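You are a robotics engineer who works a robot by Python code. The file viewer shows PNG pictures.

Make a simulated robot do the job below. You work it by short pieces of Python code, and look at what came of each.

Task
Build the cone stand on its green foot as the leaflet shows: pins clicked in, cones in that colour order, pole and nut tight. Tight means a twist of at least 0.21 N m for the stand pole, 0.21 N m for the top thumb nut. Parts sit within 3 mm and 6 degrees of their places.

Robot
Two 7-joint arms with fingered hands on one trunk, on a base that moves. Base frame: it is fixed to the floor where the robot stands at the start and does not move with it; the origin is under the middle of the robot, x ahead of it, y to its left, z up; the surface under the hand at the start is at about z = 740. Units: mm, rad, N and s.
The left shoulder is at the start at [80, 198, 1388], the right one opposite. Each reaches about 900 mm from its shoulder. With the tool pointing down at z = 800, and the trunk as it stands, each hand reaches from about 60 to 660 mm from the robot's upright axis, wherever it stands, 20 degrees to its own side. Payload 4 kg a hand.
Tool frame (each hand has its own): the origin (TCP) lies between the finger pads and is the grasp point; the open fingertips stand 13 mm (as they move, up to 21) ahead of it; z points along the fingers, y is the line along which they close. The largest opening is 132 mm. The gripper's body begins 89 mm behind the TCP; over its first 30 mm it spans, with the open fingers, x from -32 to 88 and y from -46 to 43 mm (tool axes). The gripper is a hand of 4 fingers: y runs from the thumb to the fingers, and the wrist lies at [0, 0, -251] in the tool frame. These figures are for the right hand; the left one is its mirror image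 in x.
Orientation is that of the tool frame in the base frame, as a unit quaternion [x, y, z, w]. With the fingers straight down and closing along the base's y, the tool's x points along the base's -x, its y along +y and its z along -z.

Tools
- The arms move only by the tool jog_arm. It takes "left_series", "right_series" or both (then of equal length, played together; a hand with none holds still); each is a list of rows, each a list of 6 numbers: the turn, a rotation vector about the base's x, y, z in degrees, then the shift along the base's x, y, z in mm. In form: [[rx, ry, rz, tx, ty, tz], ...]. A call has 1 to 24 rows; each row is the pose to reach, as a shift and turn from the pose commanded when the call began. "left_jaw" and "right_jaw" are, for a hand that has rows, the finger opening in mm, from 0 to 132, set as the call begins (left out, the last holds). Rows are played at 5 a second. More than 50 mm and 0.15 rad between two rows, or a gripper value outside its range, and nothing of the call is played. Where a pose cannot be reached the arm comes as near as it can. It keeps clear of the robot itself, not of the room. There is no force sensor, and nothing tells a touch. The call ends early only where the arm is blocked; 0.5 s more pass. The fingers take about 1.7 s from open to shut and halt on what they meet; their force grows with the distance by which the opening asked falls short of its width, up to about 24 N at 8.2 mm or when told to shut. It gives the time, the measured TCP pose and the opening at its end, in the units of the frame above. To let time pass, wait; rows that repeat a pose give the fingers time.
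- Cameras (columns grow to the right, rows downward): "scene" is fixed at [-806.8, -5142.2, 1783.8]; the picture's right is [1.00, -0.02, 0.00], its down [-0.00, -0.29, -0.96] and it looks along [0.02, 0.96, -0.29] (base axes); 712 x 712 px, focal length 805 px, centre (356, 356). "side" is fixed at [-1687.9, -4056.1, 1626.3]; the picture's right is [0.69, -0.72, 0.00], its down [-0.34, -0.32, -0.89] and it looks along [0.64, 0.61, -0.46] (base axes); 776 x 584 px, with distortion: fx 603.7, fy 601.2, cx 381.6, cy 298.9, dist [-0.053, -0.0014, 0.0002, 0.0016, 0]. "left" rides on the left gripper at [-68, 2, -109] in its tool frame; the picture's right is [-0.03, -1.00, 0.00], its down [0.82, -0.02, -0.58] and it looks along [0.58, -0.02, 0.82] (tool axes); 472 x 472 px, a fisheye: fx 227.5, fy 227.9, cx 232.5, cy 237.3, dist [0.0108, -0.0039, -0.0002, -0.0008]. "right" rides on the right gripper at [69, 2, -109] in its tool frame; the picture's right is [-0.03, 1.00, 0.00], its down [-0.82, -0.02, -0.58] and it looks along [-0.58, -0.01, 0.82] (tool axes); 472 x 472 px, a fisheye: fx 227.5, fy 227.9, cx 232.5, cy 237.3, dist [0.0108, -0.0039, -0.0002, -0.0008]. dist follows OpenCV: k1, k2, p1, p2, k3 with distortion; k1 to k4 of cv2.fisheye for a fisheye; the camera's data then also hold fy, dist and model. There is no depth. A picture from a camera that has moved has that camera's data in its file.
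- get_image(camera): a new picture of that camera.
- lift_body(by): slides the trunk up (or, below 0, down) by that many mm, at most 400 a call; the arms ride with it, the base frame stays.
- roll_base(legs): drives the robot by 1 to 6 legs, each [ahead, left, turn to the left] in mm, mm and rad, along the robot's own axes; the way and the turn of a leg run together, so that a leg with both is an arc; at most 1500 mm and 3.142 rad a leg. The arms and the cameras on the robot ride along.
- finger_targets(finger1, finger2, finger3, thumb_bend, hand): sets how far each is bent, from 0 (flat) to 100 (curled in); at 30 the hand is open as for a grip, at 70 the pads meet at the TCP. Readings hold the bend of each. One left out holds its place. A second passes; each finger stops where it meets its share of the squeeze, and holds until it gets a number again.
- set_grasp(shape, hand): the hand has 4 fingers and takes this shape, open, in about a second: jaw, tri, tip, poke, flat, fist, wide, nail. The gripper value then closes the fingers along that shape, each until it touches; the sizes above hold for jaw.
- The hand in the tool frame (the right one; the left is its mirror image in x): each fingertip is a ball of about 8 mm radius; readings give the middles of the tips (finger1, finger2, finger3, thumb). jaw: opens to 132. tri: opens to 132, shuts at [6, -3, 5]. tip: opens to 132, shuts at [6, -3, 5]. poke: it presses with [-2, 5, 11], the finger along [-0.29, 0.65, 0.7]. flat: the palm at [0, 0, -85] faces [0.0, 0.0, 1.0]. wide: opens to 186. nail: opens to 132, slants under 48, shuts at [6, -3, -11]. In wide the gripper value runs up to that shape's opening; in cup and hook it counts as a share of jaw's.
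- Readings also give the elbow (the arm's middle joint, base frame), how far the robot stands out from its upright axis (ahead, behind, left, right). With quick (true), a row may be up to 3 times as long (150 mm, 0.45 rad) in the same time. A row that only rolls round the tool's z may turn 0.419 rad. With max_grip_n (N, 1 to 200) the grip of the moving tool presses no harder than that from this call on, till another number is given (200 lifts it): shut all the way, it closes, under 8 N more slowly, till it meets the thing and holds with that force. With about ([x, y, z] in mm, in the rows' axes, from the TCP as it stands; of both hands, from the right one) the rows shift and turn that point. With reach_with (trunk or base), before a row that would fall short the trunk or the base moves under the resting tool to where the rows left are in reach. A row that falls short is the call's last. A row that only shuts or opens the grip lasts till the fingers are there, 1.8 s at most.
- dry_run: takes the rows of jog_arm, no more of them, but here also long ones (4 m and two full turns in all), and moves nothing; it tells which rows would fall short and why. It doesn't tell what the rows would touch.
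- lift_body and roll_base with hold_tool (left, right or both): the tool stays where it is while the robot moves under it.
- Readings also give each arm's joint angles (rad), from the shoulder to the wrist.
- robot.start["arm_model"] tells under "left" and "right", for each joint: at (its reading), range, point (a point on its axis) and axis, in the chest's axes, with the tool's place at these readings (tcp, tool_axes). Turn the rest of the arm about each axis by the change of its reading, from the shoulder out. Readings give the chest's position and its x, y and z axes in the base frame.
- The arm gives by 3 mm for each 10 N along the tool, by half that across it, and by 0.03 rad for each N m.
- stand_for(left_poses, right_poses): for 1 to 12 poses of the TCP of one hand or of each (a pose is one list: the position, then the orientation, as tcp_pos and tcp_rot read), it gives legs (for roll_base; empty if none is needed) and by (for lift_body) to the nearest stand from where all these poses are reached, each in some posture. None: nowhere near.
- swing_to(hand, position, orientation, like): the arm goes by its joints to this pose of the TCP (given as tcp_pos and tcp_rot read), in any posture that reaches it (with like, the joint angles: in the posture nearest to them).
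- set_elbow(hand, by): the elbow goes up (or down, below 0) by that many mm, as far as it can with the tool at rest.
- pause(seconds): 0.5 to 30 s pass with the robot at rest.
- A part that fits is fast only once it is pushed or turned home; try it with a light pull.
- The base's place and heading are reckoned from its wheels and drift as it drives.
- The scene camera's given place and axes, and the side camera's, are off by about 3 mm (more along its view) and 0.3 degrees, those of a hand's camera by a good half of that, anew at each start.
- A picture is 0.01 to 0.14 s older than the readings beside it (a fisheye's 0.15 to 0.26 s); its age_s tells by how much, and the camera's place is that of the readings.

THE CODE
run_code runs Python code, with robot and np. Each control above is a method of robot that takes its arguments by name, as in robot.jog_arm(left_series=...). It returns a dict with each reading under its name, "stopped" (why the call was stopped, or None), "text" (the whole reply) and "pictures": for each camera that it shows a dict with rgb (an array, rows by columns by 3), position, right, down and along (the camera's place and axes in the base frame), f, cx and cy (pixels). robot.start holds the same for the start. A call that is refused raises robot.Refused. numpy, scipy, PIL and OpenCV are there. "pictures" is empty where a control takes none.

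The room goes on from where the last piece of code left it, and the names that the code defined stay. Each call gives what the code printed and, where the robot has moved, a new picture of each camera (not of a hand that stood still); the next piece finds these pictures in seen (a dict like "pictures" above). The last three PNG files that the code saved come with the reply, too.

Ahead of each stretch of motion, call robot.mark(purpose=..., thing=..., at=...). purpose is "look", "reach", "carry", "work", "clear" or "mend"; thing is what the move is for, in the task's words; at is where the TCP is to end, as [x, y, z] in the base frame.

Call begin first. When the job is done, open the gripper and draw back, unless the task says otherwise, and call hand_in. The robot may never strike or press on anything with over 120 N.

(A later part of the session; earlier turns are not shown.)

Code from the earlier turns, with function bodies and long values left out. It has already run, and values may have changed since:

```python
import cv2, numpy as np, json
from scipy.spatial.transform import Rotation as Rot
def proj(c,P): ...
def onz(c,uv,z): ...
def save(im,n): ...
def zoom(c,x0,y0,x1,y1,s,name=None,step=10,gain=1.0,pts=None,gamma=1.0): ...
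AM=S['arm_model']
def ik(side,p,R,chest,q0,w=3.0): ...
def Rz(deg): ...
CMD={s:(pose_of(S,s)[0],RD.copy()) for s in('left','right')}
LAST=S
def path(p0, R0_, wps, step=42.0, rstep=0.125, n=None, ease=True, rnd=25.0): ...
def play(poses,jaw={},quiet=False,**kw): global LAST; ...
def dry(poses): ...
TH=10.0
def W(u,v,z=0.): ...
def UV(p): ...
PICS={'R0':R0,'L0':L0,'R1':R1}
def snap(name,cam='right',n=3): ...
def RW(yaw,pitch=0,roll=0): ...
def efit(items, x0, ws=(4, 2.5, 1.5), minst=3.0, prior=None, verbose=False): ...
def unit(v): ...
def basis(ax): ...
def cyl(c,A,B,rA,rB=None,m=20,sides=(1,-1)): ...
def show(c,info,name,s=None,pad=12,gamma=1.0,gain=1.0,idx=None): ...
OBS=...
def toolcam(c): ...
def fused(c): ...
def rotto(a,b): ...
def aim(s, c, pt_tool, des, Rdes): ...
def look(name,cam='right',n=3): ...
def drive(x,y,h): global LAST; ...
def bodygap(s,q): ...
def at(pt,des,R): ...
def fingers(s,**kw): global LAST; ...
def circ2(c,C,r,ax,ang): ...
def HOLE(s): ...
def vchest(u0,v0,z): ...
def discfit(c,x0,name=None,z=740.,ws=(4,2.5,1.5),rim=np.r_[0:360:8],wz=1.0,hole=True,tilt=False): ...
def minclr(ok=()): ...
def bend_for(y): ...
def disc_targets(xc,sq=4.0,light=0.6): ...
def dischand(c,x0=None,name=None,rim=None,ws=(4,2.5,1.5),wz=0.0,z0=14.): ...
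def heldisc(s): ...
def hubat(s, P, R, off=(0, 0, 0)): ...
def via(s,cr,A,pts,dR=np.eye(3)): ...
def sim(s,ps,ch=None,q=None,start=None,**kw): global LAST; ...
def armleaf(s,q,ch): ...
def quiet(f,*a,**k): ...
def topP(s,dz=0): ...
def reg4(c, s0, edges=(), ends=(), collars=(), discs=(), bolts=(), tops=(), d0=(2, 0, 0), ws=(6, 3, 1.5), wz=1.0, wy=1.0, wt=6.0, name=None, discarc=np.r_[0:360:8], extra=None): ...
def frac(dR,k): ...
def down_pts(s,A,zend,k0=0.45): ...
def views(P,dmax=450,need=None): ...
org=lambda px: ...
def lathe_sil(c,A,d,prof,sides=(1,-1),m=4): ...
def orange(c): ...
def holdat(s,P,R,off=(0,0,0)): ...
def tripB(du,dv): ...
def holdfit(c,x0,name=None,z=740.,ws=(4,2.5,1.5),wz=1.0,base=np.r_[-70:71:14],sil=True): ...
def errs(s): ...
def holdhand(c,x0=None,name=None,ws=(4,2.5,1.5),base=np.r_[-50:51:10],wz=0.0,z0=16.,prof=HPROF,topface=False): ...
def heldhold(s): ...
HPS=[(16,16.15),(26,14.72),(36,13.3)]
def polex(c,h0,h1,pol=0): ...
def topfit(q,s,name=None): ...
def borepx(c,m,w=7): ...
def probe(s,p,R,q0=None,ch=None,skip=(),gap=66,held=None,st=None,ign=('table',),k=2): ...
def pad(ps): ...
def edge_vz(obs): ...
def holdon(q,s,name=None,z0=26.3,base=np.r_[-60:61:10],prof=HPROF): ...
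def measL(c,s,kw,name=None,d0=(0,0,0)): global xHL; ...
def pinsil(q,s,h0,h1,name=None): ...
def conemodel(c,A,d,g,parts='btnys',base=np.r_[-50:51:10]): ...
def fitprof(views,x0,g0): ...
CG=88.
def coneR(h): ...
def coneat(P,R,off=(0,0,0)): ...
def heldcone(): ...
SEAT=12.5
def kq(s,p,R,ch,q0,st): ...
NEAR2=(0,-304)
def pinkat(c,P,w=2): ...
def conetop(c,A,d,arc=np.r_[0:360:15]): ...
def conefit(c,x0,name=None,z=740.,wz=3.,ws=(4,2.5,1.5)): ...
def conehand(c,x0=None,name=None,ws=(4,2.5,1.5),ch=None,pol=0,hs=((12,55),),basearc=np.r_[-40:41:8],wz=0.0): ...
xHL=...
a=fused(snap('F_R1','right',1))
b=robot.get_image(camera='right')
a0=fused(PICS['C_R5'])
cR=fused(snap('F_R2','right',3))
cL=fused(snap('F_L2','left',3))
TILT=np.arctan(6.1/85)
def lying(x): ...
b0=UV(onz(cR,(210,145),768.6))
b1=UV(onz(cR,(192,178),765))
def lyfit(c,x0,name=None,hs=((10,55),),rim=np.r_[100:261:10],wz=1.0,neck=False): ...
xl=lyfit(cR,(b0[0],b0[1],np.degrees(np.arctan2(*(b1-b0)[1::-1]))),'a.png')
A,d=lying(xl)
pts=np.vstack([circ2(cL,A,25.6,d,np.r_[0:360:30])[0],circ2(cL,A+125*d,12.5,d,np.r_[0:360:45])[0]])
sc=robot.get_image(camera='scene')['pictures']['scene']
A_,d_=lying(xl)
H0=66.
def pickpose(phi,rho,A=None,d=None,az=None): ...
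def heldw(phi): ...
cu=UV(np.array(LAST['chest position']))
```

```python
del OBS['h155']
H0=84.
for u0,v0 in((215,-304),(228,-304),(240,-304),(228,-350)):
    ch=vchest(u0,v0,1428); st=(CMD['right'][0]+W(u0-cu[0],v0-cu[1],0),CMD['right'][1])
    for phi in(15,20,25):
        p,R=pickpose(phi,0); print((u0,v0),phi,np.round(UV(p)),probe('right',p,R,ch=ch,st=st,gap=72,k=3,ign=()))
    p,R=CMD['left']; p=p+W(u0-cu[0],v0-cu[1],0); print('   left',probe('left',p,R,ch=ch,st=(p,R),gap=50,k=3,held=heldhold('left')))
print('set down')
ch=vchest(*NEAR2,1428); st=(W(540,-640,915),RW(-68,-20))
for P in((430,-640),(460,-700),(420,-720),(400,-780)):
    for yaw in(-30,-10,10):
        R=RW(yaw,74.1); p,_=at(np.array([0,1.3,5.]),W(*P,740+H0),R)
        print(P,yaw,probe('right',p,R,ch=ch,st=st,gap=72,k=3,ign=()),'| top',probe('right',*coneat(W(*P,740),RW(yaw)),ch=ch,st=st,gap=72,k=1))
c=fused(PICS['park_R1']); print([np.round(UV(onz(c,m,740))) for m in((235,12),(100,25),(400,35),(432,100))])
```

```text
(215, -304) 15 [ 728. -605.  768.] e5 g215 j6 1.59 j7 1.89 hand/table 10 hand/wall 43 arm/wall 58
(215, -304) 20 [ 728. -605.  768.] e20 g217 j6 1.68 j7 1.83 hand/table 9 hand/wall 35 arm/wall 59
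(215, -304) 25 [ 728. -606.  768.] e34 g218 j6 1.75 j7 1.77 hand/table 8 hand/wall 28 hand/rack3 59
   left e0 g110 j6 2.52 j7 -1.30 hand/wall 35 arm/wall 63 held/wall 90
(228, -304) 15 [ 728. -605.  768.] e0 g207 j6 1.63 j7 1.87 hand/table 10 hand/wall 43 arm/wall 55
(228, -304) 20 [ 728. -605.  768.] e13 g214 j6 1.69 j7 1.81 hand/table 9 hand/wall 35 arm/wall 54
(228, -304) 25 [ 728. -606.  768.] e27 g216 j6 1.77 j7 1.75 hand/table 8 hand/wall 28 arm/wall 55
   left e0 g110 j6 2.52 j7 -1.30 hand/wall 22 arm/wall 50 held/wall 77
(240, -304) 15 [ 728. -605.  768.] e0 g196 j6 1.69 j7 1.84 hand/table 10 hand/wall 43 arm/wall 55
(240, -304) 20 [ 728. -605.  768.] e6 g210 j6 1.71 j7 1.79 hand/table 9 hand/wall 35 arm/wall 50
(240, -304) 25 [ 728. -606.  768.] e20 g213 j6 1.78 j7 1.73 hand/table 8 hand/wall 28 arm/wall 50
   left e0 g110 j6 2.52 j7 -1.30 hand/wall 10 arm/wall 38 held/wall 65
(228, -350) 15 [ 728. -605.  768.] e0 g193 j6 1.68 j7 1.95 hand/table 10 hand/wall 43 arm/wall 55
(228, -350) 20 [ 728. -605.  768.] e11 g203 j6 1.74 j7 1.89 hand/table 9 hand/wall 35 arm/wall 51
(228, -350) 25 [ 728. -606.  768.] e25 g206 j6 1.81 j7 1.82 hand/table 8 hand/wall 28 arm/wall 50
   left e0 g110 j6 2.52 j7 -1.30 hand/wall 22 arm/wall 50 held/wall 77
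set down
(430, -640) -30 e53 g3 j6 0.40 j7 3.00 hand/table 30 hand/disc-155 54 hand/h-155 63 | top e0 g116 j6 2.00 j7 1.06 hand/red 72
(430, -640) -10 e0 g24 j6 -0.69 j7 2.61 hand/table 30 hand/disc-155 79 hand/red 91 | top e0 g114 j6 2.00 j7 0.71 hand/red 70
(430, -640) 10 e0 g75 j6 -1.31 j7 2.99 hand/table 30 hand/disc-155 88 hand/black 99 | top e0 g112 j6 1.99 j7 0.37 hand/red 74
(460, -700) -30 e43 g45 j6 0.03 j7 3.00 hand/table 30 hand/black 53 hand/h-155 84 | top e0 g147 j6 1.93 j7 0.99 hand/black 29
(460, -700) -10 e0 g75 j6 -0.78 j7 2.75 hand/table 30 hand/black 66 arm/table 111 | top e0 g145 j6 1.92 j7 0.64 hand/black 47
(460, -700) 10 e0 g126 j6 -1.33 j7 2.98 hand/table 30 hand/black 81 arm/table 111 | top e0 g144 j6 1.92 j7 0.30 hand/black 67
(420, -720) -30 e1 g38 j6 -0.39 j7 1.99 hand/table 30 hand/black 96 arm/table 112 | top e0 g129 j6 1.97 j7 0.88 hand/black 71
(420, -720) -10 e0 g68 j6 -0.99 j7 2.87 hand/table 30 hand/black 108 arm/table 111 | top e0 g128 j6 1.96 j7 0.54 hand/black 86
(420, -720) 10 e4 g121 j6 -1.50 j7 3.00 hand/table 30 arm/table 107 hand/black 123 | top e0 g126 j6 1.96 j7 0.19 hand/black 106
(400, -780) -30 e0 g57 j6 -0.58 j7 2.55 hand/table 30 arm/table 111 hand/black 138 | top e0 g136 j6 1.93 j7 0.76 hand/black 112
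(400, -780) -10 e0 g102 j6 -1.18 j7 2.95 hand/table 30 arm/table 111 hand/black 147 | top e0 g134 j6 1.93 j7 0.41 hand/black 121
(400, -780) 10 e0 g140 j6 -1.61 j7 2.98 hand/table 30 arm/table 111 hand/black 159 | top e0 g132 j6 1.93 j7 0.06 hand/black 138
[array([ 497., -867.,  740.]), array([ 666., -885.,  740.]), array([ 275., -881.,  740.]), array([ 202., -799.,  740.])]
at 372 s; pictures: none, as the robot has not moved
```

```python
H0=87.; PHI=15.
for u0,v0 in((215,-304),(222,-304),(215,-350),(222,-350)):
    ch=vchest(u0,v0,1428); st=(CMD['right'][0]+W(u0-cu[0],v0-cu[1],0),CMD['right'][1])
    for rho in(0,5):
        p,R=pickpose(PHI,rho); q,e=kq('right',p,R,ch,LAST['right_joint angles'],st); print((u0,v0),rho,round(e,1),np.round(q,2))
ch=vchest(*NEAR2,1428); st=(W(510,-600,915),RW(-68,-PHI)); q0,e=kq('right',*st,ch,LAST['right_joint angles'],(CMD['right'][0]+W(-cu[0],-304-cu[1],0),CMD['right'][1]))
for P in((430,-580),(420,-640),(450,-720)):
    for yaw in(30,45,60,75):
        R=RW(yaw,94.1-PHI); p,_=at(np.array([0,1.3,5.]),W(*P,740+H0),R)
        pp=path(*st,[(W(P[0]+20,P[1]-10,925),RW(yaw-15,15)),(p+[0,0,60],R),(p,R)],rstep=0.14)
        q=q0.copy(); Q=[]
        for a,b in pp: q,e=ik('right',a,b,ch,q); Q.append(np.r_[q,e,bodygap('right',q)])
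        Q=np.array(Q); quiet(sim,'right',pp,ch=ch,q=q0,start=st,gap=50,held=heldw(PHI)[0])
        ks=sorted(CLR,key=lambda k:CLR[k])[:4]
        print(P,yaw,len(pp),'end',np.round(Q[-1],2),'min j6',Q[:,5].min().round(2),'e',Q[:,7].max().round(1),'gap',Q[:,8].min().round(),'dq',np.abs(np.diff(Q[:,:7],axis=0)).max().round(2),[(k,round(CLR[k])) for k in ks])
```

```text
(215, -304) 0 6.3 [ 0.34  0.71 -0.21  0.66  2.86  1.59  1.89]
(215, -304) 5 14.8 [ 0.36  0.59 -0.21  0.89  2.86  1.66  1.84]
(222, -304) 0 2.6 [ 0.35  0.69 -0.21  0.68  2.86  1.6   1.88]
(222, -304) 5 12.0 [ 0.37  0.57 -0.21  0.92  2.86  1.67  1.83]
(215, -350) 0 3.6 [ 0.25  0.64 -0.21  0.77  2.86  1.63  1.97]
(215, -350) 5 14.2 [ 0.27  0.53 -0.21  0.99  2.86  1.68  1.93]
(222, -350) 0 0.3 [ 0.26  0.6  -0.19  0.79  2.86  1.64  1.95]
(222, -350) 5 11.8 [ 0.27  0.5  -0.21  1.01  2.86  1.69  1.92]
(430, -580) 30 22 end [ 9.9000e-01  2.1000e-01 -4.5000e-01  1.1500e+00  1.9700e+00 -1.6900e+00
  3.0000e+00  1.0000e-02  1.2056e+02] min j6 -1.69 e 154.4 gap 14.0 dq 1.63 [('held/table', 0), ('hand/table', 21), ('held/red', 27), ('held/black', 43)]
(430, -580) 45 23 end [  1.26   0.22  -0.21   1.1    2.86   2.86  -1.93 145.47 111.25] min j6 2.04 e 145.5 gap 80.0 dq 0.45 [('held/table', 0), ('hand/table', 21), ('held/red', 27), ('held/black', 42)]
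(430, -580) 60 25 end [  1.07   0.36  -0.21   0.97   2.86   2.86  -1.94 113.28 139.16] min j6 2.16 e 113.3 gap 87.0 dq 0.48 [('held/table', 0), ('hand/table', 21), ('held/red', 27), ('held/black', 42)]
(430, -580) 75 27 end [  0.92   0.49  -0.21   0.8    2.86   2.78  -1.95  89.58 167.11] min j6 2.3 e 89.6 gap 94.0 dq 0.5 [('held/table', 0), ('hand/table', 21), ('held/red', 27), ('held/black', 42)]
(420, -640) 30 22 end [  1.51   0.17  -0.21   1.15   2.86   2.86  -1.93 163.86 101.24] min j6 1.94 e 163.9 gap 75.0 dq 0.52 [('held/table', 0), ('hand/table', 21), ('held/red', 27), ('held/black', 42)]
(420, -640) 45 23 end [  1.28   0.33  -0.21   1.     2.86   2.86  -1.93 130.34 124.66] min j6 2.11 e 130.3 gap 85.0 dq 0.47 [('held/table', 0), ('hand/table', 21), ('held/red', 28), ('held/black', 42)]
(420, -640) 60 25 end [  1.13   0.45  -0.21   0.86   2.86   2.82  -1.94 102.29 149.46] min j6 2.24 e 102.3 gap 93.0 dq 0.46 [('held/table', 0), ('hand/table', 21), ('held/red', 28), ('held/black', 42)]
(420, -640) 75 27 end [  0.99   0.58  -0.21   0.67   2.86   2.71  -1.95  87.26 175.9 ] min j6 2.36 e 87.3 gap 101.0 dq 0.3 [('held/table', 0), ('hand/table', 21), ('held/red', 28), ('held/black', 42)]
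(450, -720) 30 22 end [  1.4    0.39  -0.21   1.02   2.86   2.86  -1.83 188.43 127.65] min j6 1.99 e 188.4 gap 119.0 dq 0.42 [('held/table', 0), ('hand/table', 21), ('held/red', 28), ('held/black', 41)]
(450, -720) 45 23 end [  1.26   0.49  -0.21   0.9    2.86   2.86  -1.87 154.08 147.44] min j6 2.09 e 154.1 gap 121.0 dq 0.43 [('held/table', 0), ('hand/table', 21), ('held/red', 28), ('held/black', 41)]
(450, -720) 60 25 end [  1.14   0.6   -0.21   0.76   2.86   2.78  -1.88 131.75 168.84] min j6 2.2 e 131.7 gap 132.0 dq 0.43 [('held/table', 0), ('hand/table', 21), ('held/red', 28), ('held/black', 40)]
(450, -720) 75 27 end [  1.03   0.7   -0.21   0.6    2.86   2.66  -1.91 125.09 189.79] min j6 2.29 e 125.1 gap 140.0 dq 0.41 [('held/table', 0), ('hand/table', 21), ('held/red', 28), ('held/black', 40)]
at 372 s; pictures: none, as the robot has not moved
```

```python
np.set_printoptions(suppress=True,linewidth=200)
def upright_path(p0,R0,Aw,dw,Pend,yaw_extra=0.,clr=10.,n=13,zend=6.):
    # rigid cone (base centre Aw, axis dw) held at tool pose (p0,R0); turn it upright, base kept clr above the table
    Q=Rz(yaw_extra)@rotto(dw,[0,0,1]); At=R0.T@(Aw-p0); dt=R0.T@dw; G0=Aw+H0*dw; out=[]
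    w=np.ones(n); w[0]=.35; w[-1]=.5
    for t in np.cumsum(w)/w.sum():
        R=frac(Q,t)@R0; d=R@dt; s_=np.sqrt(max(0,1-d[2]**2))
        low=min(-H0*d[2]-25.6*s_,(9-H0)*d[2]-28*s_,(112-H0)*d[2]-21*s_)
        c=min(1,t/0.12)*clr+(zend-clr)*max(0,(t-0.8)/0.2)
        G=G0*(1-t)+np.asarray(Pend)*t; G[2]=740+c-low
        out.append((G-R@(At+H0*dt),R))
    return out
FARD=(222,-350); ch=vchest(*FARD,1428); st0=(CMD['right'][0]+W(FARD[0]-cu[0],FARD[1]-cu[1],0),CMD['right'][1])
pk=pickpose(PHI,0); q0,e=kq('right',*pk,ch,LAST['right_joint angles'],st0)
OBS['rack3']=(615,-530,740,775,32)
for P in((728,-605),(720,-640),(700,-680)):
    for ye in(10,0,-15):
        pp=upright_path(*pk,A_,d_,W(*P,0),ye); q=q0.copy(); Q=[]
        for a,b in pp: q,e=ik('right',a,b,ch,q); Q.append(np.r_[q,e,bodygap('right',q)])
        Q=np.array(Q); quiet(sim,'right',pp,ch=ch,q=q0,start=pk,gap=72,held=heldw(PHI)[0]); ks=sorted(CLR,key=lambda k:CLR[k])[:6]
        print(P,ye,'end',np.round(Q[-1,:7],2),'min j6',Q[:,5].min().round(2),'e',Q[:,7].max().round(1),'gap',Q[:,8].min().round(),'dq',np.abs(np.diff(Q[:,:7],axis=0)).max().round(2),[(k,round(CLR[k])) for k in ks])
for t in(0.3,0.6,1.0):
    c_=vchest(cu[0]+t*(FARD[0]-cu[0]),cu[1]+t*(FARD[1]-cu[1]),1428)
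    for s in('left','right'):
        p,R=CMD[s]; p=p+t*W(FARD[0]-cu[0],FARD[1]-cu[1],0); print(t,s,np.round(UV(p)),probe(s,p,R,ch=c_,st=(p,R),gap=66 if s=='left' else 132,k=3,held=heldhold('left') if s=='left' else None))
```

```text
(728, -605) 10 end [-0.49  0.23 -0.21  1.08  1.27  1.7   3.  ] min j6 1.55 e 42.0 gap 100.0 dq 0.23 [('held/table', 1), ('hand/rack3', 9), ('hand/table', 12), ('held/rack3', 28), ('hand/rack', 29), ('hand/tan', 36)]
(728, -605) 0 end [-0.49  0.35 -0.21  0.93  1.26  1.87  3.  ] min j6 1.69 e 44.3 gap 112.0 dq 0.22 [('held/table', 1), ('hand/table', 12), ('held/rack3', 28), ('hand/rack3', 30), ('hand/rack', 35), ('hand/wall', 42)]
(728, -605) -15 end [-0.46  0.51 -0.21  0.73  1.27  2.07  3.  ] min j6 1.69 e 58.3 gap 130.0 dq 0.21 [('held/table', 1), ('hand/table', 12), ('held/rack3', 29), ('hand/wall', 42), ('hand/rack3', 42), ('arm/wall', 57)]
(720, -640) 10 end [-0.41  0.17 -0.21  1.16  1.28  1.62  3.  ] min j6 1.49 e 42.5 gap 96.0 dq 0.23 [('hand/rack3', -6), ('held/table', 1), ('hand/table', 12), ('hand/red', 22), ('held/rack3', 28), ('hand/black', 31)]
(720, -640) 0 end [-0.41  0.29 -0.21  1.    1.26  1.8   3.  ] min j6 1.64 e 42.0 gap 109.0 dq 0.22 [('held/table', 1), ('hand/rack3', 10), ('hand/table', 12), ('held/rack3', 28), ('hand/black', 39), ('hand/wall', 42)]
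(720, -640) -15 end [-0.39  0.46 -0.21  0.79  1.26  2.01  3.  ] min j6 1.69 e 52.0 gap 128.0 dq 0.21 [('held/table', 1), ('hand/table', 12), ('held/rack3', 29), ('hand/wall', 42), ('hand/rack3', 43), ('hand/black', 53)]
(700, -680) 10 end [-0.31  0.08 -0.21  1.27  1.3   1.52  3.  ] min j6 1.4 e 44.1 gap 89.0 dq 0.24 [('hand/red', -12), ('hand/rack3', -1), ('held/table', 1), ('hand/black', 7), ('hand/table', 12), ('held/rack3', 26)]
(700, -680) 0 end [-0.33  0.2  -0.21  1.11  1.26  1.72  3.  ] min j6 1.59 e 39.9 gap 102.0 dq 0.23 [('held/table', 1), ('hand/rack3', 2), ('hand/black', 9), ('hand/table', 12), ('held/rack3', 27), ('hand/red', 30)]
(700, -680) -15 end [-0.31  0.38 -0.21  0.88  1.25  1.96  3.  ] min j6 1.69 e 43.9 gap 122.0 dq 0.21 [('held/table', 1), ('hand/table', 12), ('hand/black', 20), ('hand/rack3', 25), ('held/rack3', 28), ('hand/wall', 42)]
0.3 left [ 736.  145. 1057.] e0 g110 j6 2.52 j7 -1.30 hand/wall 41 arm/wall 69 held/wall 97
0.3 right [ 721. -570.  985.] e0 g157 j6 2.57 j7 0.83 hand/wall 56 arm/wall 86 hand/black 124
0.6 left [ 741.   75. 1057.] e0 g110 j6 2.52 j7 -1.30 hand/wall 35 arm/wall 64 held/wall 91
0.6 right [ 726. -640.  985.] e0 g157 j6 2.57 j7 0.83 hand/wall 51 arm/wall 81 hand/black 125
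1.0 left [ 749.  -18. 1057.] e0 g110 j6 2.52 j7 -1.30 hand/wall 28 arm/wall 56 held/wall 83
1.0 right [ 734. -733.  985.] e0 g157 j6 2.57 j7 0.83 hand/wall 43 arm/wall 73 hand/black 165
at 372 s; pictures: none, as the robot has not moved
```

```python
H0=80.; PHI=8.
def pickpose(phi,A=None,d=None,az=None):
    A=A_ if A is None else A; d=d_ if d is None else d; az=xl[2] if az is None else az
    return at(np.array([-0.2,1.3,5.]),A+H0*d,RW(az+180,phi))
def heldw2(p,R,A,d):
    e,f=basis(d); P=[(*(A+h*d),coneR(h)) for h in(28,50,72,95)]+[(*(A+113*d),13)]+[(*(A+8*d+19*np.cos(a)*e+19*np.sin(a)*f),8.5) for a in np.radians(np.arange(0,360,30))]
    P=np.array(P); P[:,:3]=(P[:,:3]-p)@R; return P
def runsim(pp,ch,q0,st,**kw):
    q=np.array(q0); Q=[]
    for a,b in pp: q,e=ik('right',a,b,ch,q); Q.append(np.r_[q,e,bodygap('right',q)])
    Q=np.array(Q); quiet(sim,'right',pp,ch=ch,q=q0,start=st,**kw); ks=sorted(CLR,key=lambda k:CLR[k])[:6]
    print('  rows',len(pp),'end',np.round(Q[-1,:7],2),'e',Q[:,7].max().round(1),'gap',Q[:,8].min().round(),'dq',np.abs(np.diff(Q[:,:7],axis=0)).max().round(2),[(k,round(CLR[k])) for k in ks]); return q
for FARD in((204,-240),(210,-304)):
    ch=vchest(*FARD,1428); st0=(CMD['right'][0]+W(FARD[0]-cu[0],FARD[1]-cu[1],0),CMD['right'][1]); pk=pickpose(PHI); print(FARD,np.round(UV(st0[0])),np.round(UV(pk[0])))
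    pp=path(*st0,[(pk[0]-130*pk[1][:,2],RW(60,5)),(pk[0]-50*pk[1][:,2],pk[1]),pk],rstep=0.14); q0=runsim(pp,ch,LAST['right_joint angles'],st0,gap=76)
    for P,ye in(((728,-605),0),((728,-615),-12),((720,-640),-20)):
        pp=upright_path(*pk,A_,d_,W(*P,0),ye); q1=runsim(pp,ch,q0,pk,gap=72,held=heldw2(*pk,A_,d_))
```

```text
(204, -240) [ 716. -623.  985.] [ 729. -600.  768.]
  rows 21 end [ 0.4   0.82 -0.2   0.44  2.86  1.37 -1.21] e 1.7 gap 156.0 dq 0.23 [('hand/table', 13), ('hand/wall', 41), ('hand/rack3', 53), ('hand/black', 63), ('arm/wall', 64), ('hand/rack', 132)]
  rows 13 end [-0.19  0.55 -0.21  0.33  1.    1.59  0.43] e 31.4 gap 123.0 dq 0.32 [('held/table', 1), ('hand/table', 15), ('hand/rack2', 27), ('hand/rack3', 28), ('held/rack3', 29), ('hand/rack', 37)]
  rows 13 end [-0.18  0.61 -0.21  0.33  1.12  1.7   0.32] e 53.1 gap 140.0 dq 0.32 [('held/table', 1), ('hand/table', 15), ('held/rack3', 29), ('hand/rack3', 34), ('hand/rack2', 38), ('hand/wall', 44)]
  rows 13 end [-0.12  0.64 -0.21  0.33  1.16  1.74  0.28] e 63.9 gap 151.0 dq 0.44 [('held/table', 1), ('hand/table', 15), ('held/rack3', 29), ('hand/rack3', 41), ('hand/wall', 44), ('hand/rack2', 57)]
(210, -304) [ 722. -687.  985.] [ 729. -600.  768.]
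  rows 21 end [ 0.28  0.54 -0.03  0.72  2.8   1.56 -1.15] e 0.0 gap 145.0 dq 0.18 [('hand/table', 13), ('hand/wall', 41), ('hand/rack3', 53), ('hand/black', 63), ('arm/wall', 64), ('hand/rack', 132)]
  rows 13 end [-0.37  0.57 -0.21  0.33  1.09  1.72  0.35] e 36.3 gap 108.0 dq 0.4 [('held/table', 1), ('hand/table', 15), ('hand/rack2', 27), ('hand/rack3', 28), ('held/rack3', 29), ('hand/rack', 37)]
  rows 13 end [-0.34  0.63 -0.21  0.33  1.18  1.83  0.26] e 57.7 gap 123.0 dq 0.31 [('held/table', 1), ('hand/table', 15), ('held/rack3', 29), ('hand/rack3', 34), ('hand/rack2', 38), ('hand/wall', 44)]
  rows 13 end [-0.27  0.65 -0.21  0.33  1.21  1.88  0.23] e 66.8 gap 131.0 dq 0.38 [('held/table', 1), ('hand/table', 15), ('held/rack3', 29), ('hand/rack3', 41), ('hand/wall', 44), ('hand/rack2', 57)]
at 372 s; pictures: none, as the robot has not moved
```

```python
FARD=(210,-304); pk=pickpose(PHI); ch=vchest(*FARD,1428); st0=(CMD['right'][0]+W(FARD[0]-cu[0],FARD[1]-cu[1],0),CMD['right'][1])
pp=path(*st0,[(pk[0]-130*pk[1][:,2],RW(60,5)),(pk[0]-50*pk[1][:,2],pk[1]),pk,(W(715,-660,920),pk[1])],rstep=0.14); q0=runsim(pp,ch,LAST['right_joint angles'],st0,gap=76)
ch=vchest(*NEAR2,1428); st=(pp[-1][0]+W(-210,0,0),pk[1]); HW=heldw2(*pk,A_,d_); At=pk[1].T@(A_-pk[0]); dt=pk[1].T@d_
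def uprightpose(P,az,z=0.,At=None,dt=None):
    At=globals()['At'] if At is None else At; dt=globals()['dt'] if dt is None else dt
    R=RW(az+180,-86); R=rotto(R@dt,[0,0,1])@R; return at(At,W(P[0],P[1],740+z),R)
for P,az in(((480,-745),-50),((450,-760),-60),((470,-770),-50),((420,-770),-68),((490,-760),-40)):
    pe=uprightpose(P,az,6); Rm=frac(pe[1]@st[1].T,0.45)@st[1]
    pp=path(*st,[(W(P[0],P[1]+10,915),Rm),(pe[0]+[0,0,35],pe[1]),pe],rstep=0.14); print(P,az,np.round(UV(pe[0]-251*pe[1][:,2]))); q1=runsim(pp,ch,q0,st,gap=72,held=HW)
    top=coneat(W(*P,740),RW(az+180-60)); G=W(*P,740+CG); pp2=[at(np.array([0,0,5.]),G,R) for p,R in path(*pe,[top],rstep=0.14)]; runsim(pp2,ch,q1,pe,gap=72)
```

```text
rows 25 end [ 0.41  0.26  0.4   1.08  2.39  2.31 -1.61] e 0.0 gap 145.0 dq 0.2 [('hand/table', 35), ('hand/wall', 41), ('hand/black', 50), ('hand/rack3', 61), ('arm/wall', 63), ('hand/rack', 142)]
(480, -745) -50 [ 317. -549.  844.]
  rows 14 end [ 0.19  0.21 -0.23  0.74  0.56  1.14  0.73] e 0.1 gap 69.0 dq 0.39 [('held/table', 5), ('hand/disc-155', 12), ('hand/h-155', 21), ('arm/disc-155', 24), ('hand/p-155', 32), ('arm/h-155', 33)]
  rows 14 end [ 0.54  0.33  0.19  0.98  2.57  1.81 -0.76] e 0.1 gap 95.0 dq 0.31 [('hand/disc-155', 14), ('hand/h-155', 17), ('hand/black', 20), ('hand/p-155', 24), ('arm/h-155', 29), ('arm/disc-155', 32)]
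(450, -760) -60 [ 323. -538.  844.]
  rows 14 end [ 0.14  0.22 -0.21  0.7   0.72  1.29  0.59] e 0.1 gap 65.0 dq 0.32 [('hand/disc-155', 3), ('held/table', 5), ('hand/h-155', 10), ('arm/disc-155', 15), ('arm/h-155', 21), ('hand/p-155', 22)]
  rows 14 end [ 0.6   0.26  0.2   1.07  2.55  1.86 -0.67] e 0.0 gap 97.0 dq 0.25 [('hand/disc-155', 6), ('hand/h-155', 8), ('hand/p-155', 18), ('arm/h-155', 19), ('arm/disc-155', 26), ('arm/p-155', 30)]
(470, -770) -50 [ 307. -574.  844.]
  rows 14 end [ 0.3   0.2  -0.24  0.77  0.46  1.07  0.81] e 0.1 gap 69.0 dq 0.46 [('held/table', 5), ('hand/disc-155', 35), ('hand/black', 39), ('held/black', 42), ('hand/table', 43), ('arm/disc-155', 46)]
  rows 14 end [ 0.6   0.35  0.19  0.95  2.58  1.8  -0.81] e 0.1 gap 96.0 dq 0.34 [('hand/disc-155', 36), ('hand/h-155', 42), ('hand/black', 43), ('hand/table', 46), ('hand/p-155', 49), ('arm/disc-155', 51)]
(420, -770) -68 [ 326. -533.  844.]
  rows 14 end [ 0.12  0.22 -0.2   0.69  0.82  1.41  0.5 ] e 0.1 gap 59.0 dq 0.32 [('hand/disc-155', -1), ('hand/h-155', 4), ('held/table', 5), ('arm/disc-155', 11), ('arm/h-155', 16), ('hand/p-155', 16)]
  rows 14 end [ 0.66  0.19  0.21  1.16  2.53  1.9  -0.61] e 0.0 gap 97.0 dq 0.21 [('hand/disc-155', 3), ('hand/h-155', 3), ('hand/p-155', 14), ('arm/h-155', 15), ('arm/disc-155', 23), ('arm/p-155', 26)]
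(490, -760) -40 [ 295. -595.  844.]
  rows 14 end [ 0.4   0.2  -0.26  0.8   0.16  0.94  1.05] e 0.2 gap 70.0 dq 0.7 [('held/table', 5), ('hand/black', 39), ('held/black', 42), ('hand/table', 43), ('hand/disc-155', 56), ('arm/table', 61)]
  rows 14 end [ 0.56  0.38  0.23  0.84  2.6   1.75 -0.92] e 0.1 gap 88.0 dq 0.46 [('hand/black', 25), ('hand/table', 46), ('hand/disc-155', 56), ('hand/h-155', 62), ('hand/p-155', 68), ('arm/disc-155', 70)]
at 372 s; pictures: none, as the robot has not moved
```

```python
robot.mark(purpose='mend',thing='white cone, fallen on its side',at=pk[0].tolist())
b=W(*FARD); drive(b[0],b[1],np.radians(TH))
off=errs('right'); print(UV(off))
hv=(pk[0]-52*pk[1][:,2]-off,pk[1])
pp=path(*CMD['right'],[(pk[0]-135*pk[1][:,2]-off,RW(60,5)),hv],rstep=0.14)
q,g=sim('right',pp,gap=76); t=dry({'right':pp}); print(t[:40])
if g>6 and minclr()>15 and t.startswith('every row'):
    r=play({'right':pp},jaw={'right':78})
    cR=look('F_R3','right'); print(LAST['right_fingertips'])
    A,d=lying(xl); pts=np.vstack([cyl(cR,A+10*d,A+110*d,coneR(10),coneR(110),m=12)[0],circ2(cR,A+125*d,12.5,d,np.r_[0:360:30])[0]])
    save(zoom(cR,140,80,330,320,4,pts=pts,step=20),'a.png')
```

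```text
t 374.1 stopped None {}
left p [ 729.6  151.4 1057. ] err [ 9.4 -2.7 -1. ] rot err deg [ 0.22 -0.24  0.22] gap 66.2 q [0.279, 0.033, 1.164, 0.735, 2.152, 2.51, -1.267] elbow [460.8, 23.0, 1236.3]
right p [ 834.6 -553.6  985.9] err [ 5.2 -0.9 -0.1] rot err deg [ 0.11 -0.03 -0.01] gap 27.1 q [0.405, 0.312, 0.325, 1.325, 2.114, 2.557, 0.833] elbow [542.0, -481.2, 1155.5]
chest [258.6, -263.8, 1431.0] base [253.7, -259.9, 0.172]
chest UV [ 208.9 -304.7 1431. ]
[ 4.95275277 -1.82993047 -0.1       ]
right body gap [156, 154, 152, 150, 149, 147, 146, 145, 144, 143, 143, 143, 143, 146, 149, 153, 157, 162, 167, 170]
rows 20 clear: [('hand/wall', 46, 14), ('hand/black', 59, 19), ('hand/table', 64, 19), ('arm/wall', 68, 19), ('hand/rack3', 70, 19), ('hand/rack', 146, 19)]
qmin [ 0.29  0.22  0.12  0.93  2.13  1.84 -1.26  0.  ] qmax [0.4  0.39 0.33 1.34 2.67 2.54 0.78 0.01] end [ 0.29  0.39  0.12  0.93  2.67  1.84 -1.26  0.  ]
every row is in reach
right fingertips a
t 378.7 stopped None {}
right p [ 826.3 -468.8  819.7] err [ 5.7  0.6 -0.2] rot err deg [ 0.11  0.23 -0.21] gap 77.6 q [0.291, 0.394, 0.133, 0.904, 2.67, 1.84, -1.257] elbow [547.3, -461.7, 1149.3]
chest [259.0, -260.2, 1430.5] base [253.7, -259.8, 0.172]
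[[17.3, 47.5, 4.9], [-17.9, 47.0, 5.4], [-17.7, -45.8, 5.5], [18.4, -47.3, 4.7]]
at 379 s; pictures: scene, right, left, side, a.png
```

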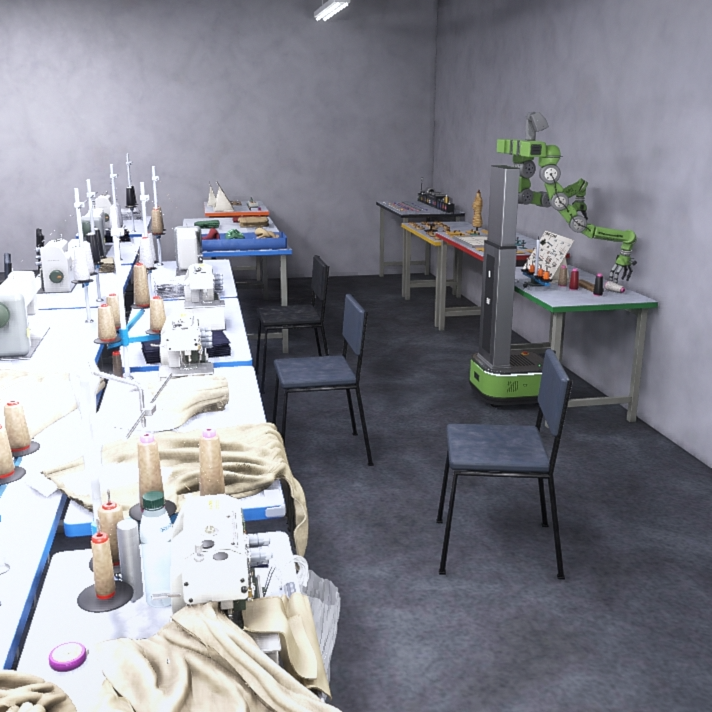

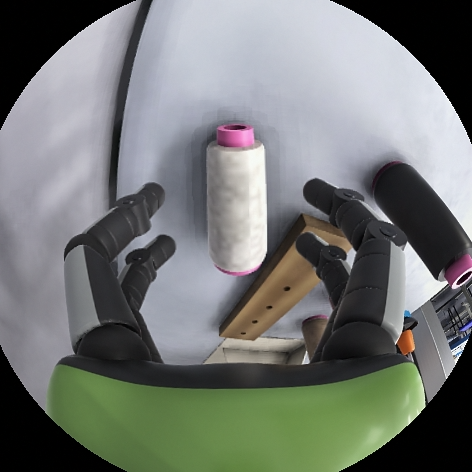

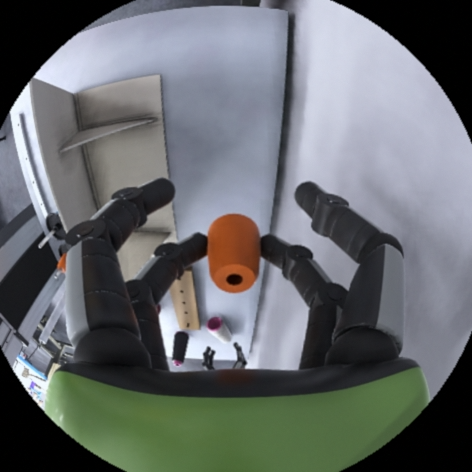

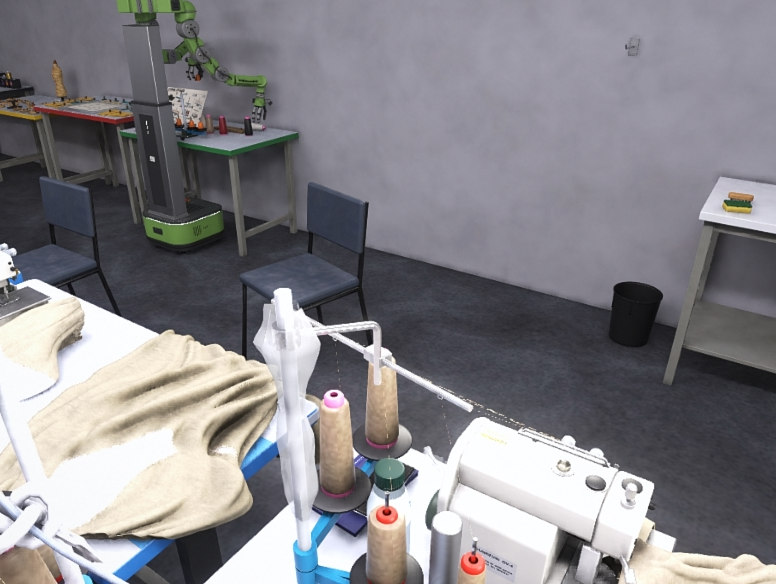

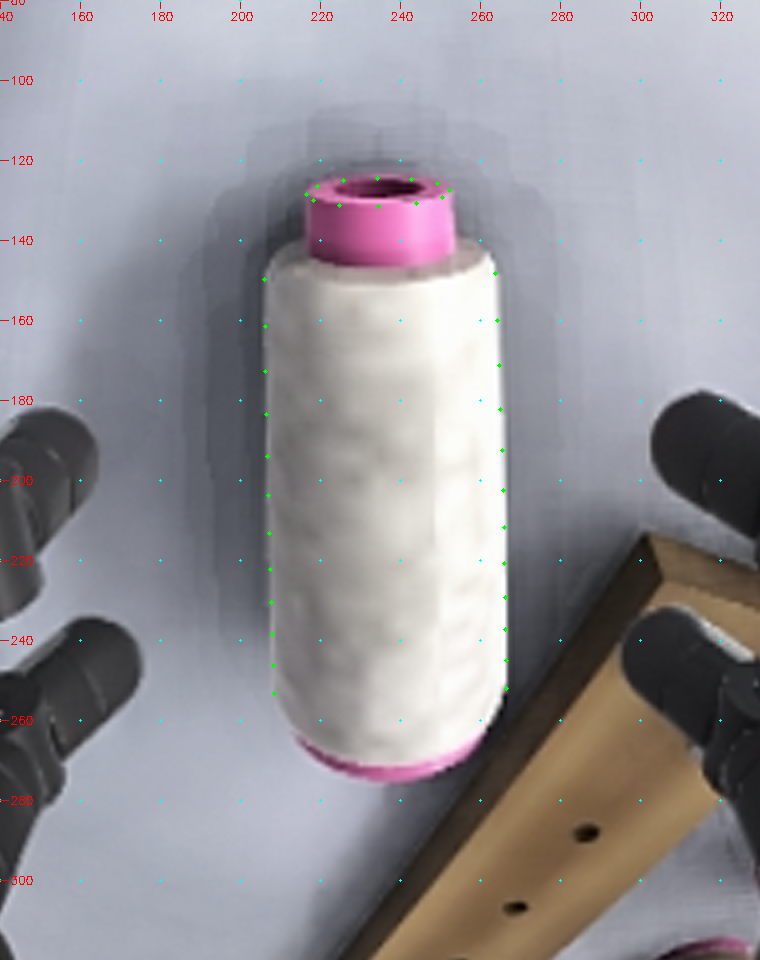

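```python
def lyfit2(c,x0,name=None,hs=((12,108),),wz=1.0):
    it=[(c,(lambda h0,h1:lambda x:cyl(c,lying(x)[0]+h0*lying(x)[1],lying(x)[0]+h1*lying(x)[1],coneR(h0),coneR(h1),m=20))(h0,h1),None,-1) for h0,h1 in hs]
    it.append((c,lambda x:circ2(c,lying(x)[0],25.6,lying(x)[1],np.r_[-40:41:8]),(1,-1,0),-1))
    it.append((c,lambda x:circ2(c,lying(x)[0]+125*lying(x)[1],12.5,lying(x)[1],np.r_[120:241:12]),(1,-1,0),-1))
    it.append((c,lambda x:cyl(c,lying(x)[0]+117*lying(x)[1],lying(x)[0]+124*lying(x)[1],13.1,12.6,m=5),(1,-1,0),-1))
    x,i=efit(it,list(x0[:3])+[0],ws=(4,2.5,1.5),prior=lambda x:[wz*x[3]]); print('lying',np.round(x,2),round(i['rms'],2),i['n'])
    if name: show(c,i,name,pad=15)
    return x
xl=lyfit2(cR,xl); A_,d_=lying(xl); pk=pickpose(PHI)
g_=aim('right',cR,np.array([-0.2,1.3,5.8]),A_+H0*d_,pk[1]); print(UV(g_[0]-CMD['right'][0]))
pp=path(*CMD['right'],[g_],step=22); t=dry({'right':pp}); print(t[:30])
if t.startswith('every row'):
    r=play({'right':pp}); cR=look('F_R4','right'); xl=lyfit2(cR,xl,'a.png'); A_,d_=lying(xl)
    e=cR['tR'].T@(A_+H0*d_-cR['tp']); print('grip point in tool',np.round(e,2),np.round(cR['tR'].T@d_,3))
    if abs(e[2]-5.8)<2 and abs(e[1]-1.3)<3:
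        fingers('right',finger1=64,finger2=63,finger3=63,thumb_bend=64)
        cR=look('F_R5','right'); print(LAST['right_fingertips'],LAST['right_bend'])
```

```text
lying [ 698.5  -525.77  -68.71   -1.27] 0.55 [39, 11, 11, 10]
[ -3.7115561    4.10471765 -53.28926846]
every row is in reach
right fi
t 380.5 stopped None {}
right p [ 822.3 -463.7  767.4] err [6.1 2.3 0.8] rot err deg [-0.17  0.23  0.13] gap 77.5 q [0.284, 0.534, -0.019, 0.7, 2.801, 1.55, -1.159] elbow [567.4, -464.0, 1156.8]
chest [259.3, -260.2, 1430.5] base [253.7, -259.8, 0.172]
lying [ 697.63 -525.33  -68.52   -1.28] 0.58 [32, 11, 11, 10]
grip point in tool [-0.82  2.16  6.3 ] [ 0.998  0.004 -0.067]
t 382.2 tips [[18.0, 30.9, 8.0], [-17.9, 31.3, 6.8], [-17.7, -24.9, 7.8], [18.3, -20.4, 6.9]] [55.0, 55.0, 60.0, 64.0] None
[[17.3, 33.5, 8.1], [-17.6, 33.7, 8.1], [-17.6, -22.7, 5.8], [18.8, -17.6, 4.3]] [54.0, 54.0, 61.0, 64.0]
at 383 s; pictures: scene, right, side, a.png
```

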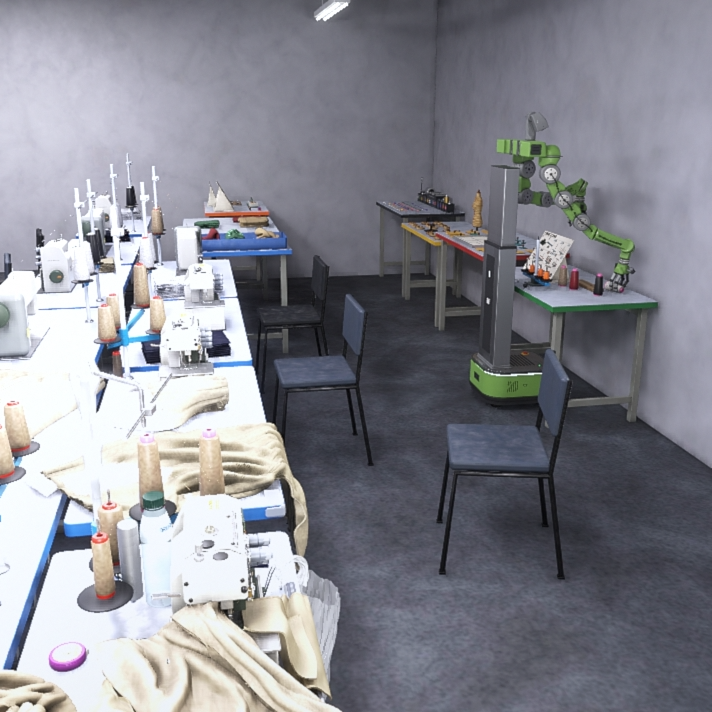

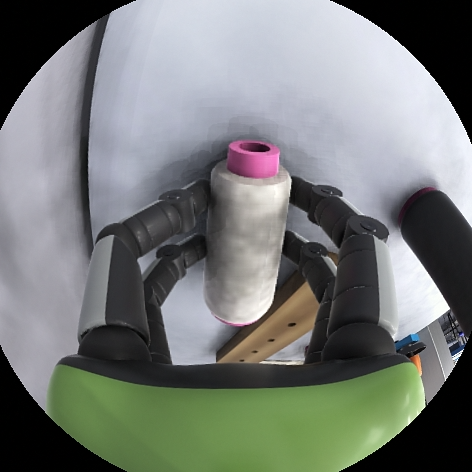

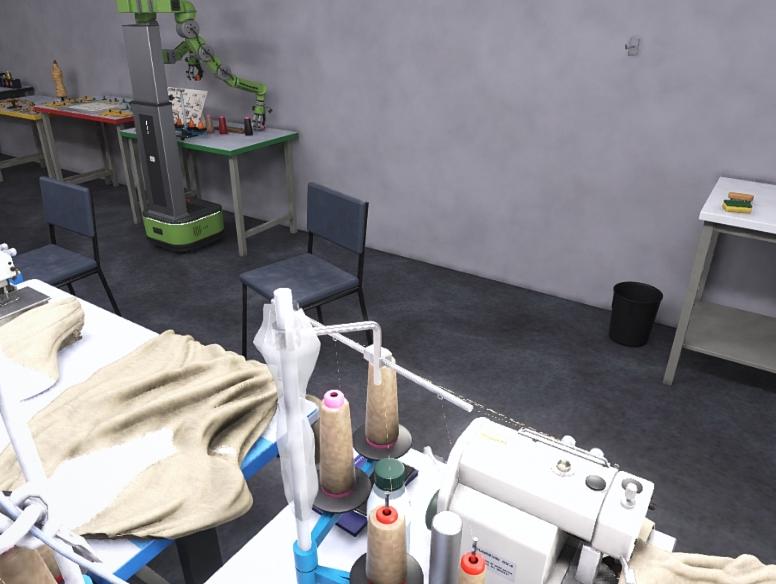

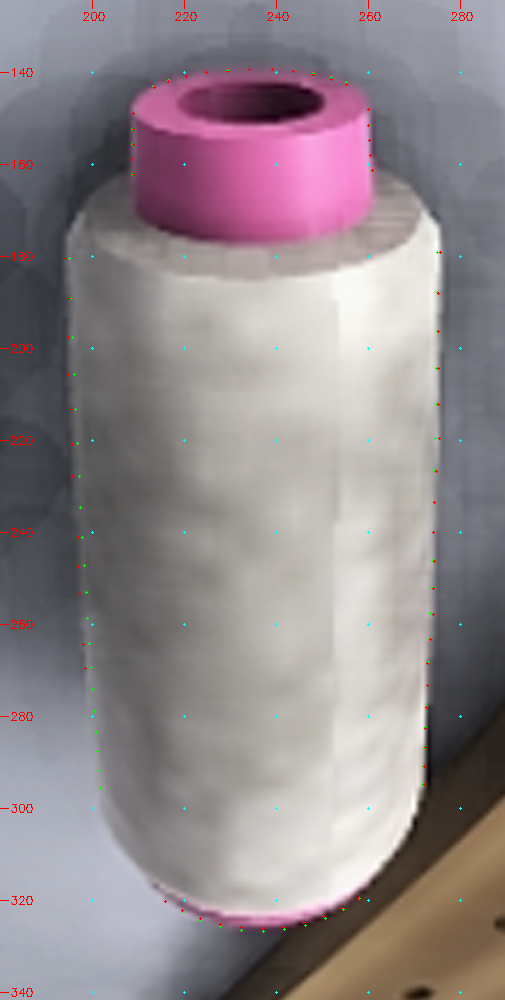

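```python
def sidehand(c,x0=None,name=None,hs=((12,42),(70,84),(106,110)),ws=(8,4,2.5,1.5),pol=0,base=np.r_[-40:41:8],nk=np.r_[120:241:12]):
    g=toolcam(c); G=lambda x:np.array(x[:3]); d=lambda x:unit([57.3,x[3],x[4]]); A=lambda x:G(x)-H0*d(x)
    it=[(g,(lambda h0,h1:lambda x:cyl(g,A(x)+h0*d(x),A(x)+h1*d(x),coneR(h0),coneR(h1),m=10))(h0,h1),None,pol) for h0,h1 in hs]
    it.append((g,lambda x:circ2(g,A(x),25.6,d(x),base),(1,-1,0),-1))
    it.append((g,lambda x:circ2(g,A(x)+125*d(x),12.5,d(x),nk),(1,-1,0),-1))
    it.append((g,lambda x:circ2(g,A(x)+125*d(x),7.85,d(x),np.r_[0:360:20]),0,1))
    it.append((g,lambda x:cyl(g,A(x)+117*d(x),A(x)+124*d(x),13.1,12.6,m=5),(1,-1,0),-1))
    x,i=efit(it,x0,ws=ws,minst=2.5); print('cone in tool',np.round(x,2).tolist(),'rms',round(i['rms'],2),i['n'])
    if name: show(g,i,name,pad=15)
    return A(x),d(x),x
At,dt,xs=sidehand(cR,[-0.8,8,6.3,3.5,-3.8],'a.png')
pr,Rr=CMD['right']
r=play({'right':[(pr+[0,0,6],Rr),(pr+[0,0,15],Rr)]})
cR=look('F_R6','right'); print(LAST['right_fingertips'],LAST['right_bend'])
At,dt,xs2=sidehand(cR,xs,'b.png')
```

```text
cone in tool [-0.85, 8.42, 5.4, 4.31, -4.96] rms 0.4 [20, 19, 20, 11, 11, 18, 10]
t 384.1 stopped None {}
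right p [ 823.5 -466.1  781.4] err [ 7.3 -0.1 -0.2] rot err deg [-0.13  0.07  0.12] gap 36.0 q [0.286, 0.48, 0.031, 0.775, 2.761, 1.639, -1.189] elbow [556.2, -464.1, 1153.8]
chest [259.1, -260.2, 1430.5] base [253.7, -259.8, 0.172]
[[17.3, 33.5, 8.1], [-17.6, 33.7, 8.1], [-17.6, -22.7, 5.8], [19.0, -15.8, 4.0]] [53.0, 54.0, 61.0, 64.0]
cone in tool [-0.92, 8.89, 5.91, 4.71, -6.12] rms 0.29 [20, 20, 20, 11, 11, 18, 10]
at 385 s; pictures: scene, right, side, a.png, b.png
```

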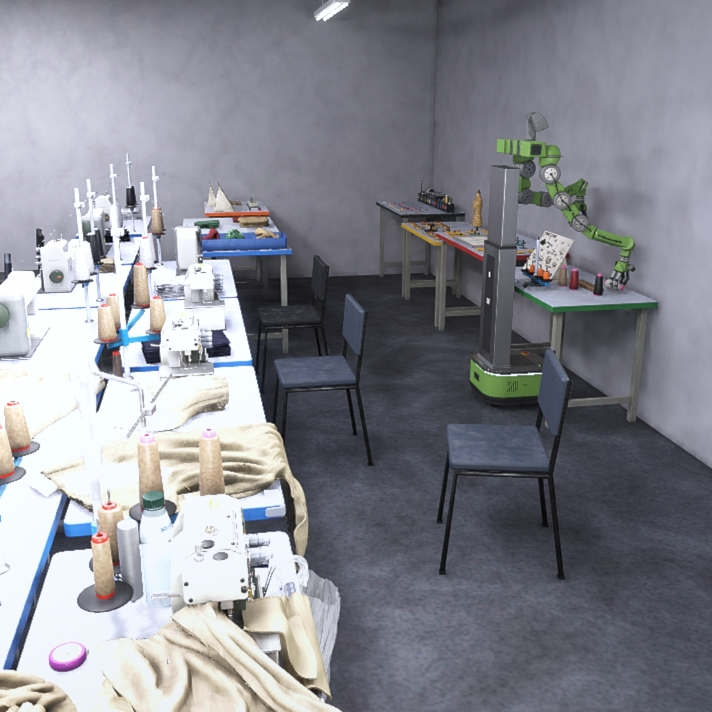

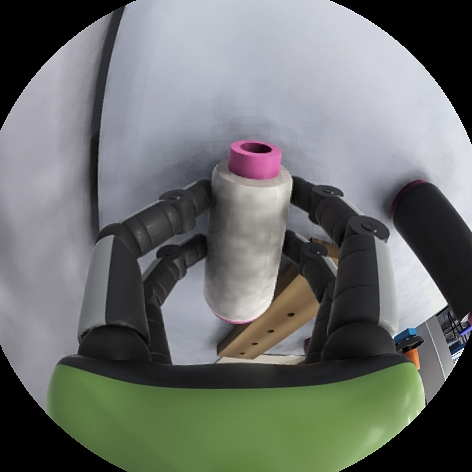

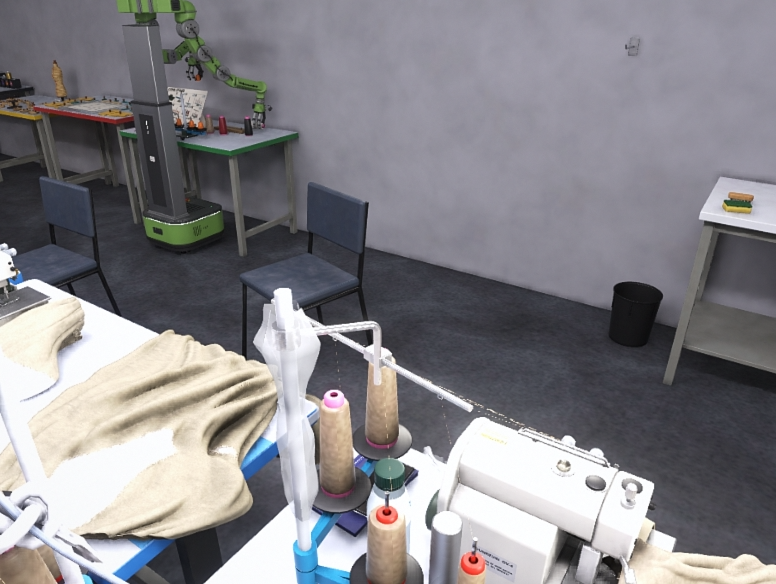

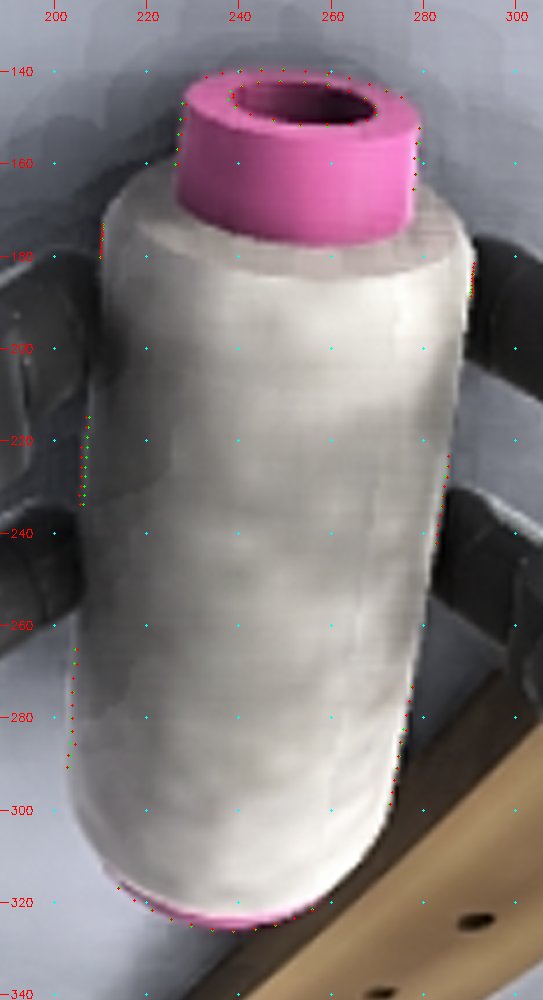

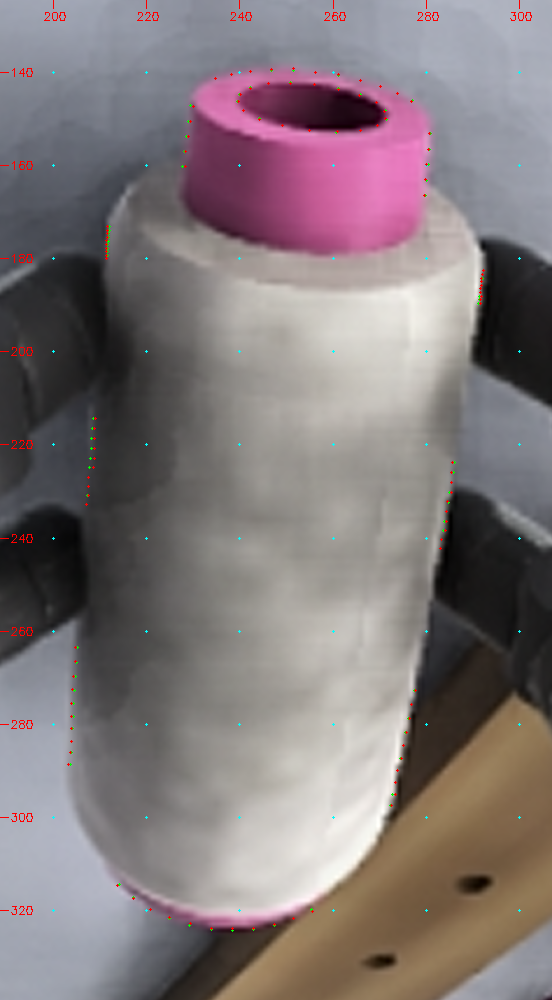

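```python
pr,Rr=CMD['right']; HW=heldw2(np.zeros(3),np.eye(3),At,dt)
pp=path(pr,Rr,[(W(700,-690,925),Rr)],step=36); q,g=sim('right',pp,gap=45,held=HW)
if g>6 and minclr(('table',))>15:
    r=play({'right':pp}); cR=fused(snap('F_R7','right',2)); print(LAST['right_fingertips'],LAST['right_bend']); At,dt,xs3=sidehand(cR,xs2)
    if np.abs(xs3-xs2).max()<1.5:
        b=W(*NEAR2); drive(b[0],b[1],np.radians(TH))
        cR=fused(snap('F_R8','right',2)); print(LAST['right_fingertips'],LAST['right_bend']); At,dt,xs4=sidehand(cR,xs3)
        cL=fused(snap('F_L8','left',2)); A,d,xHL=holdhand(cL,xHL,prof=HPS)
```

```text
right body gap [173, 164, 158, 153, 149, 147]
rows 6 clear: [('held/table', 16, 0), ('held/rack3', 21, 0), ('hand/table', 31, 0), ('hand/black', 41, 2), ('hand/wall', 51, 0), ('hand/rack3', 59, 0)]
qmin [ 0.31  0.24  0.09  0.86  2.38  1.74 -1.7   0.01] qmax [ 0.48  0.41  0.44  1.05  2.72  2.33 -1.24  0.02] end [ 0.48  0.24  0.44  1.05  2.38  2.33 -1.7   0.01]
t 386.3 stopped None {}
right p [ 815.2 -558.2  924.3] err [ 6.  -0.2 -0.7] rot err deg [-0.03  0.    0.27] gap 36.0 q [0.478, 0.26, 0.424, 1.052, 2.381, 2.323, -1.696] elbow [536.4, -495.2, 1158.4]
chest [258.7, -261.0, 1430.2] base [253.7, -259.8, 0.172]
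[[18.1, 34.7, 8.3], [-17.6, 33.7, 8.1], [-17.6, -22.7, 5.8], [19.0, -15.8, 4.0]] [53.0, 54.0, 61.0, 64.0]
cone in tool [-0.75, 8.84, 5.52, 4.95, -6.46] rms 0.4 [20, 20, 20, 10, 11, 18, 10]
t 388.6 stopped None {}
left p [ 520.8  113.8 1057. ] err [ 9.   0.2 -2.2] rot err deg [ 0.08 -0.41  0.22] gap 66.2 q [0.279, 0.033, 1.164, 0.735, 2.152, 2.51, -1.267] elbow [253.3, -13.1, 1235.9]
right p [ 606.1 -598.1  925.7] err [ 6.2  0.5 -0.5] rot err deg [-0.13  0.07  0.2 ] gap 36.0 q [0.478, 0.262, 0.422, 1.051, 2.381, 2.323, -1.696] elbow [328.6, -534.4, 1159.9]
chest [49.8, -300.9, 1431.4] base [46.9, -299.1, 0.175]
chest UV [  -3.2 -305.  1431.4]
[[18.1, 34.7, 8.3], [-17.6, 33.7, 8.1], [-17.6, -22.7, 5.8], [19.0, -15.8, 4.0]] [53.0, 54.0, 61.0, 64.0]
cone in tool [-0.78, 8.86, 5.54, 4.89, -6.41] rms 0.37 [19, 19, 20, 8, 11, 18, 10]
holder in tool [19.53, -0.71, 17.1, 1.54, -0.62] rms 0.32 [18, 20, 11, 11]
at 389 s; pictures: scene, right, left, side
```

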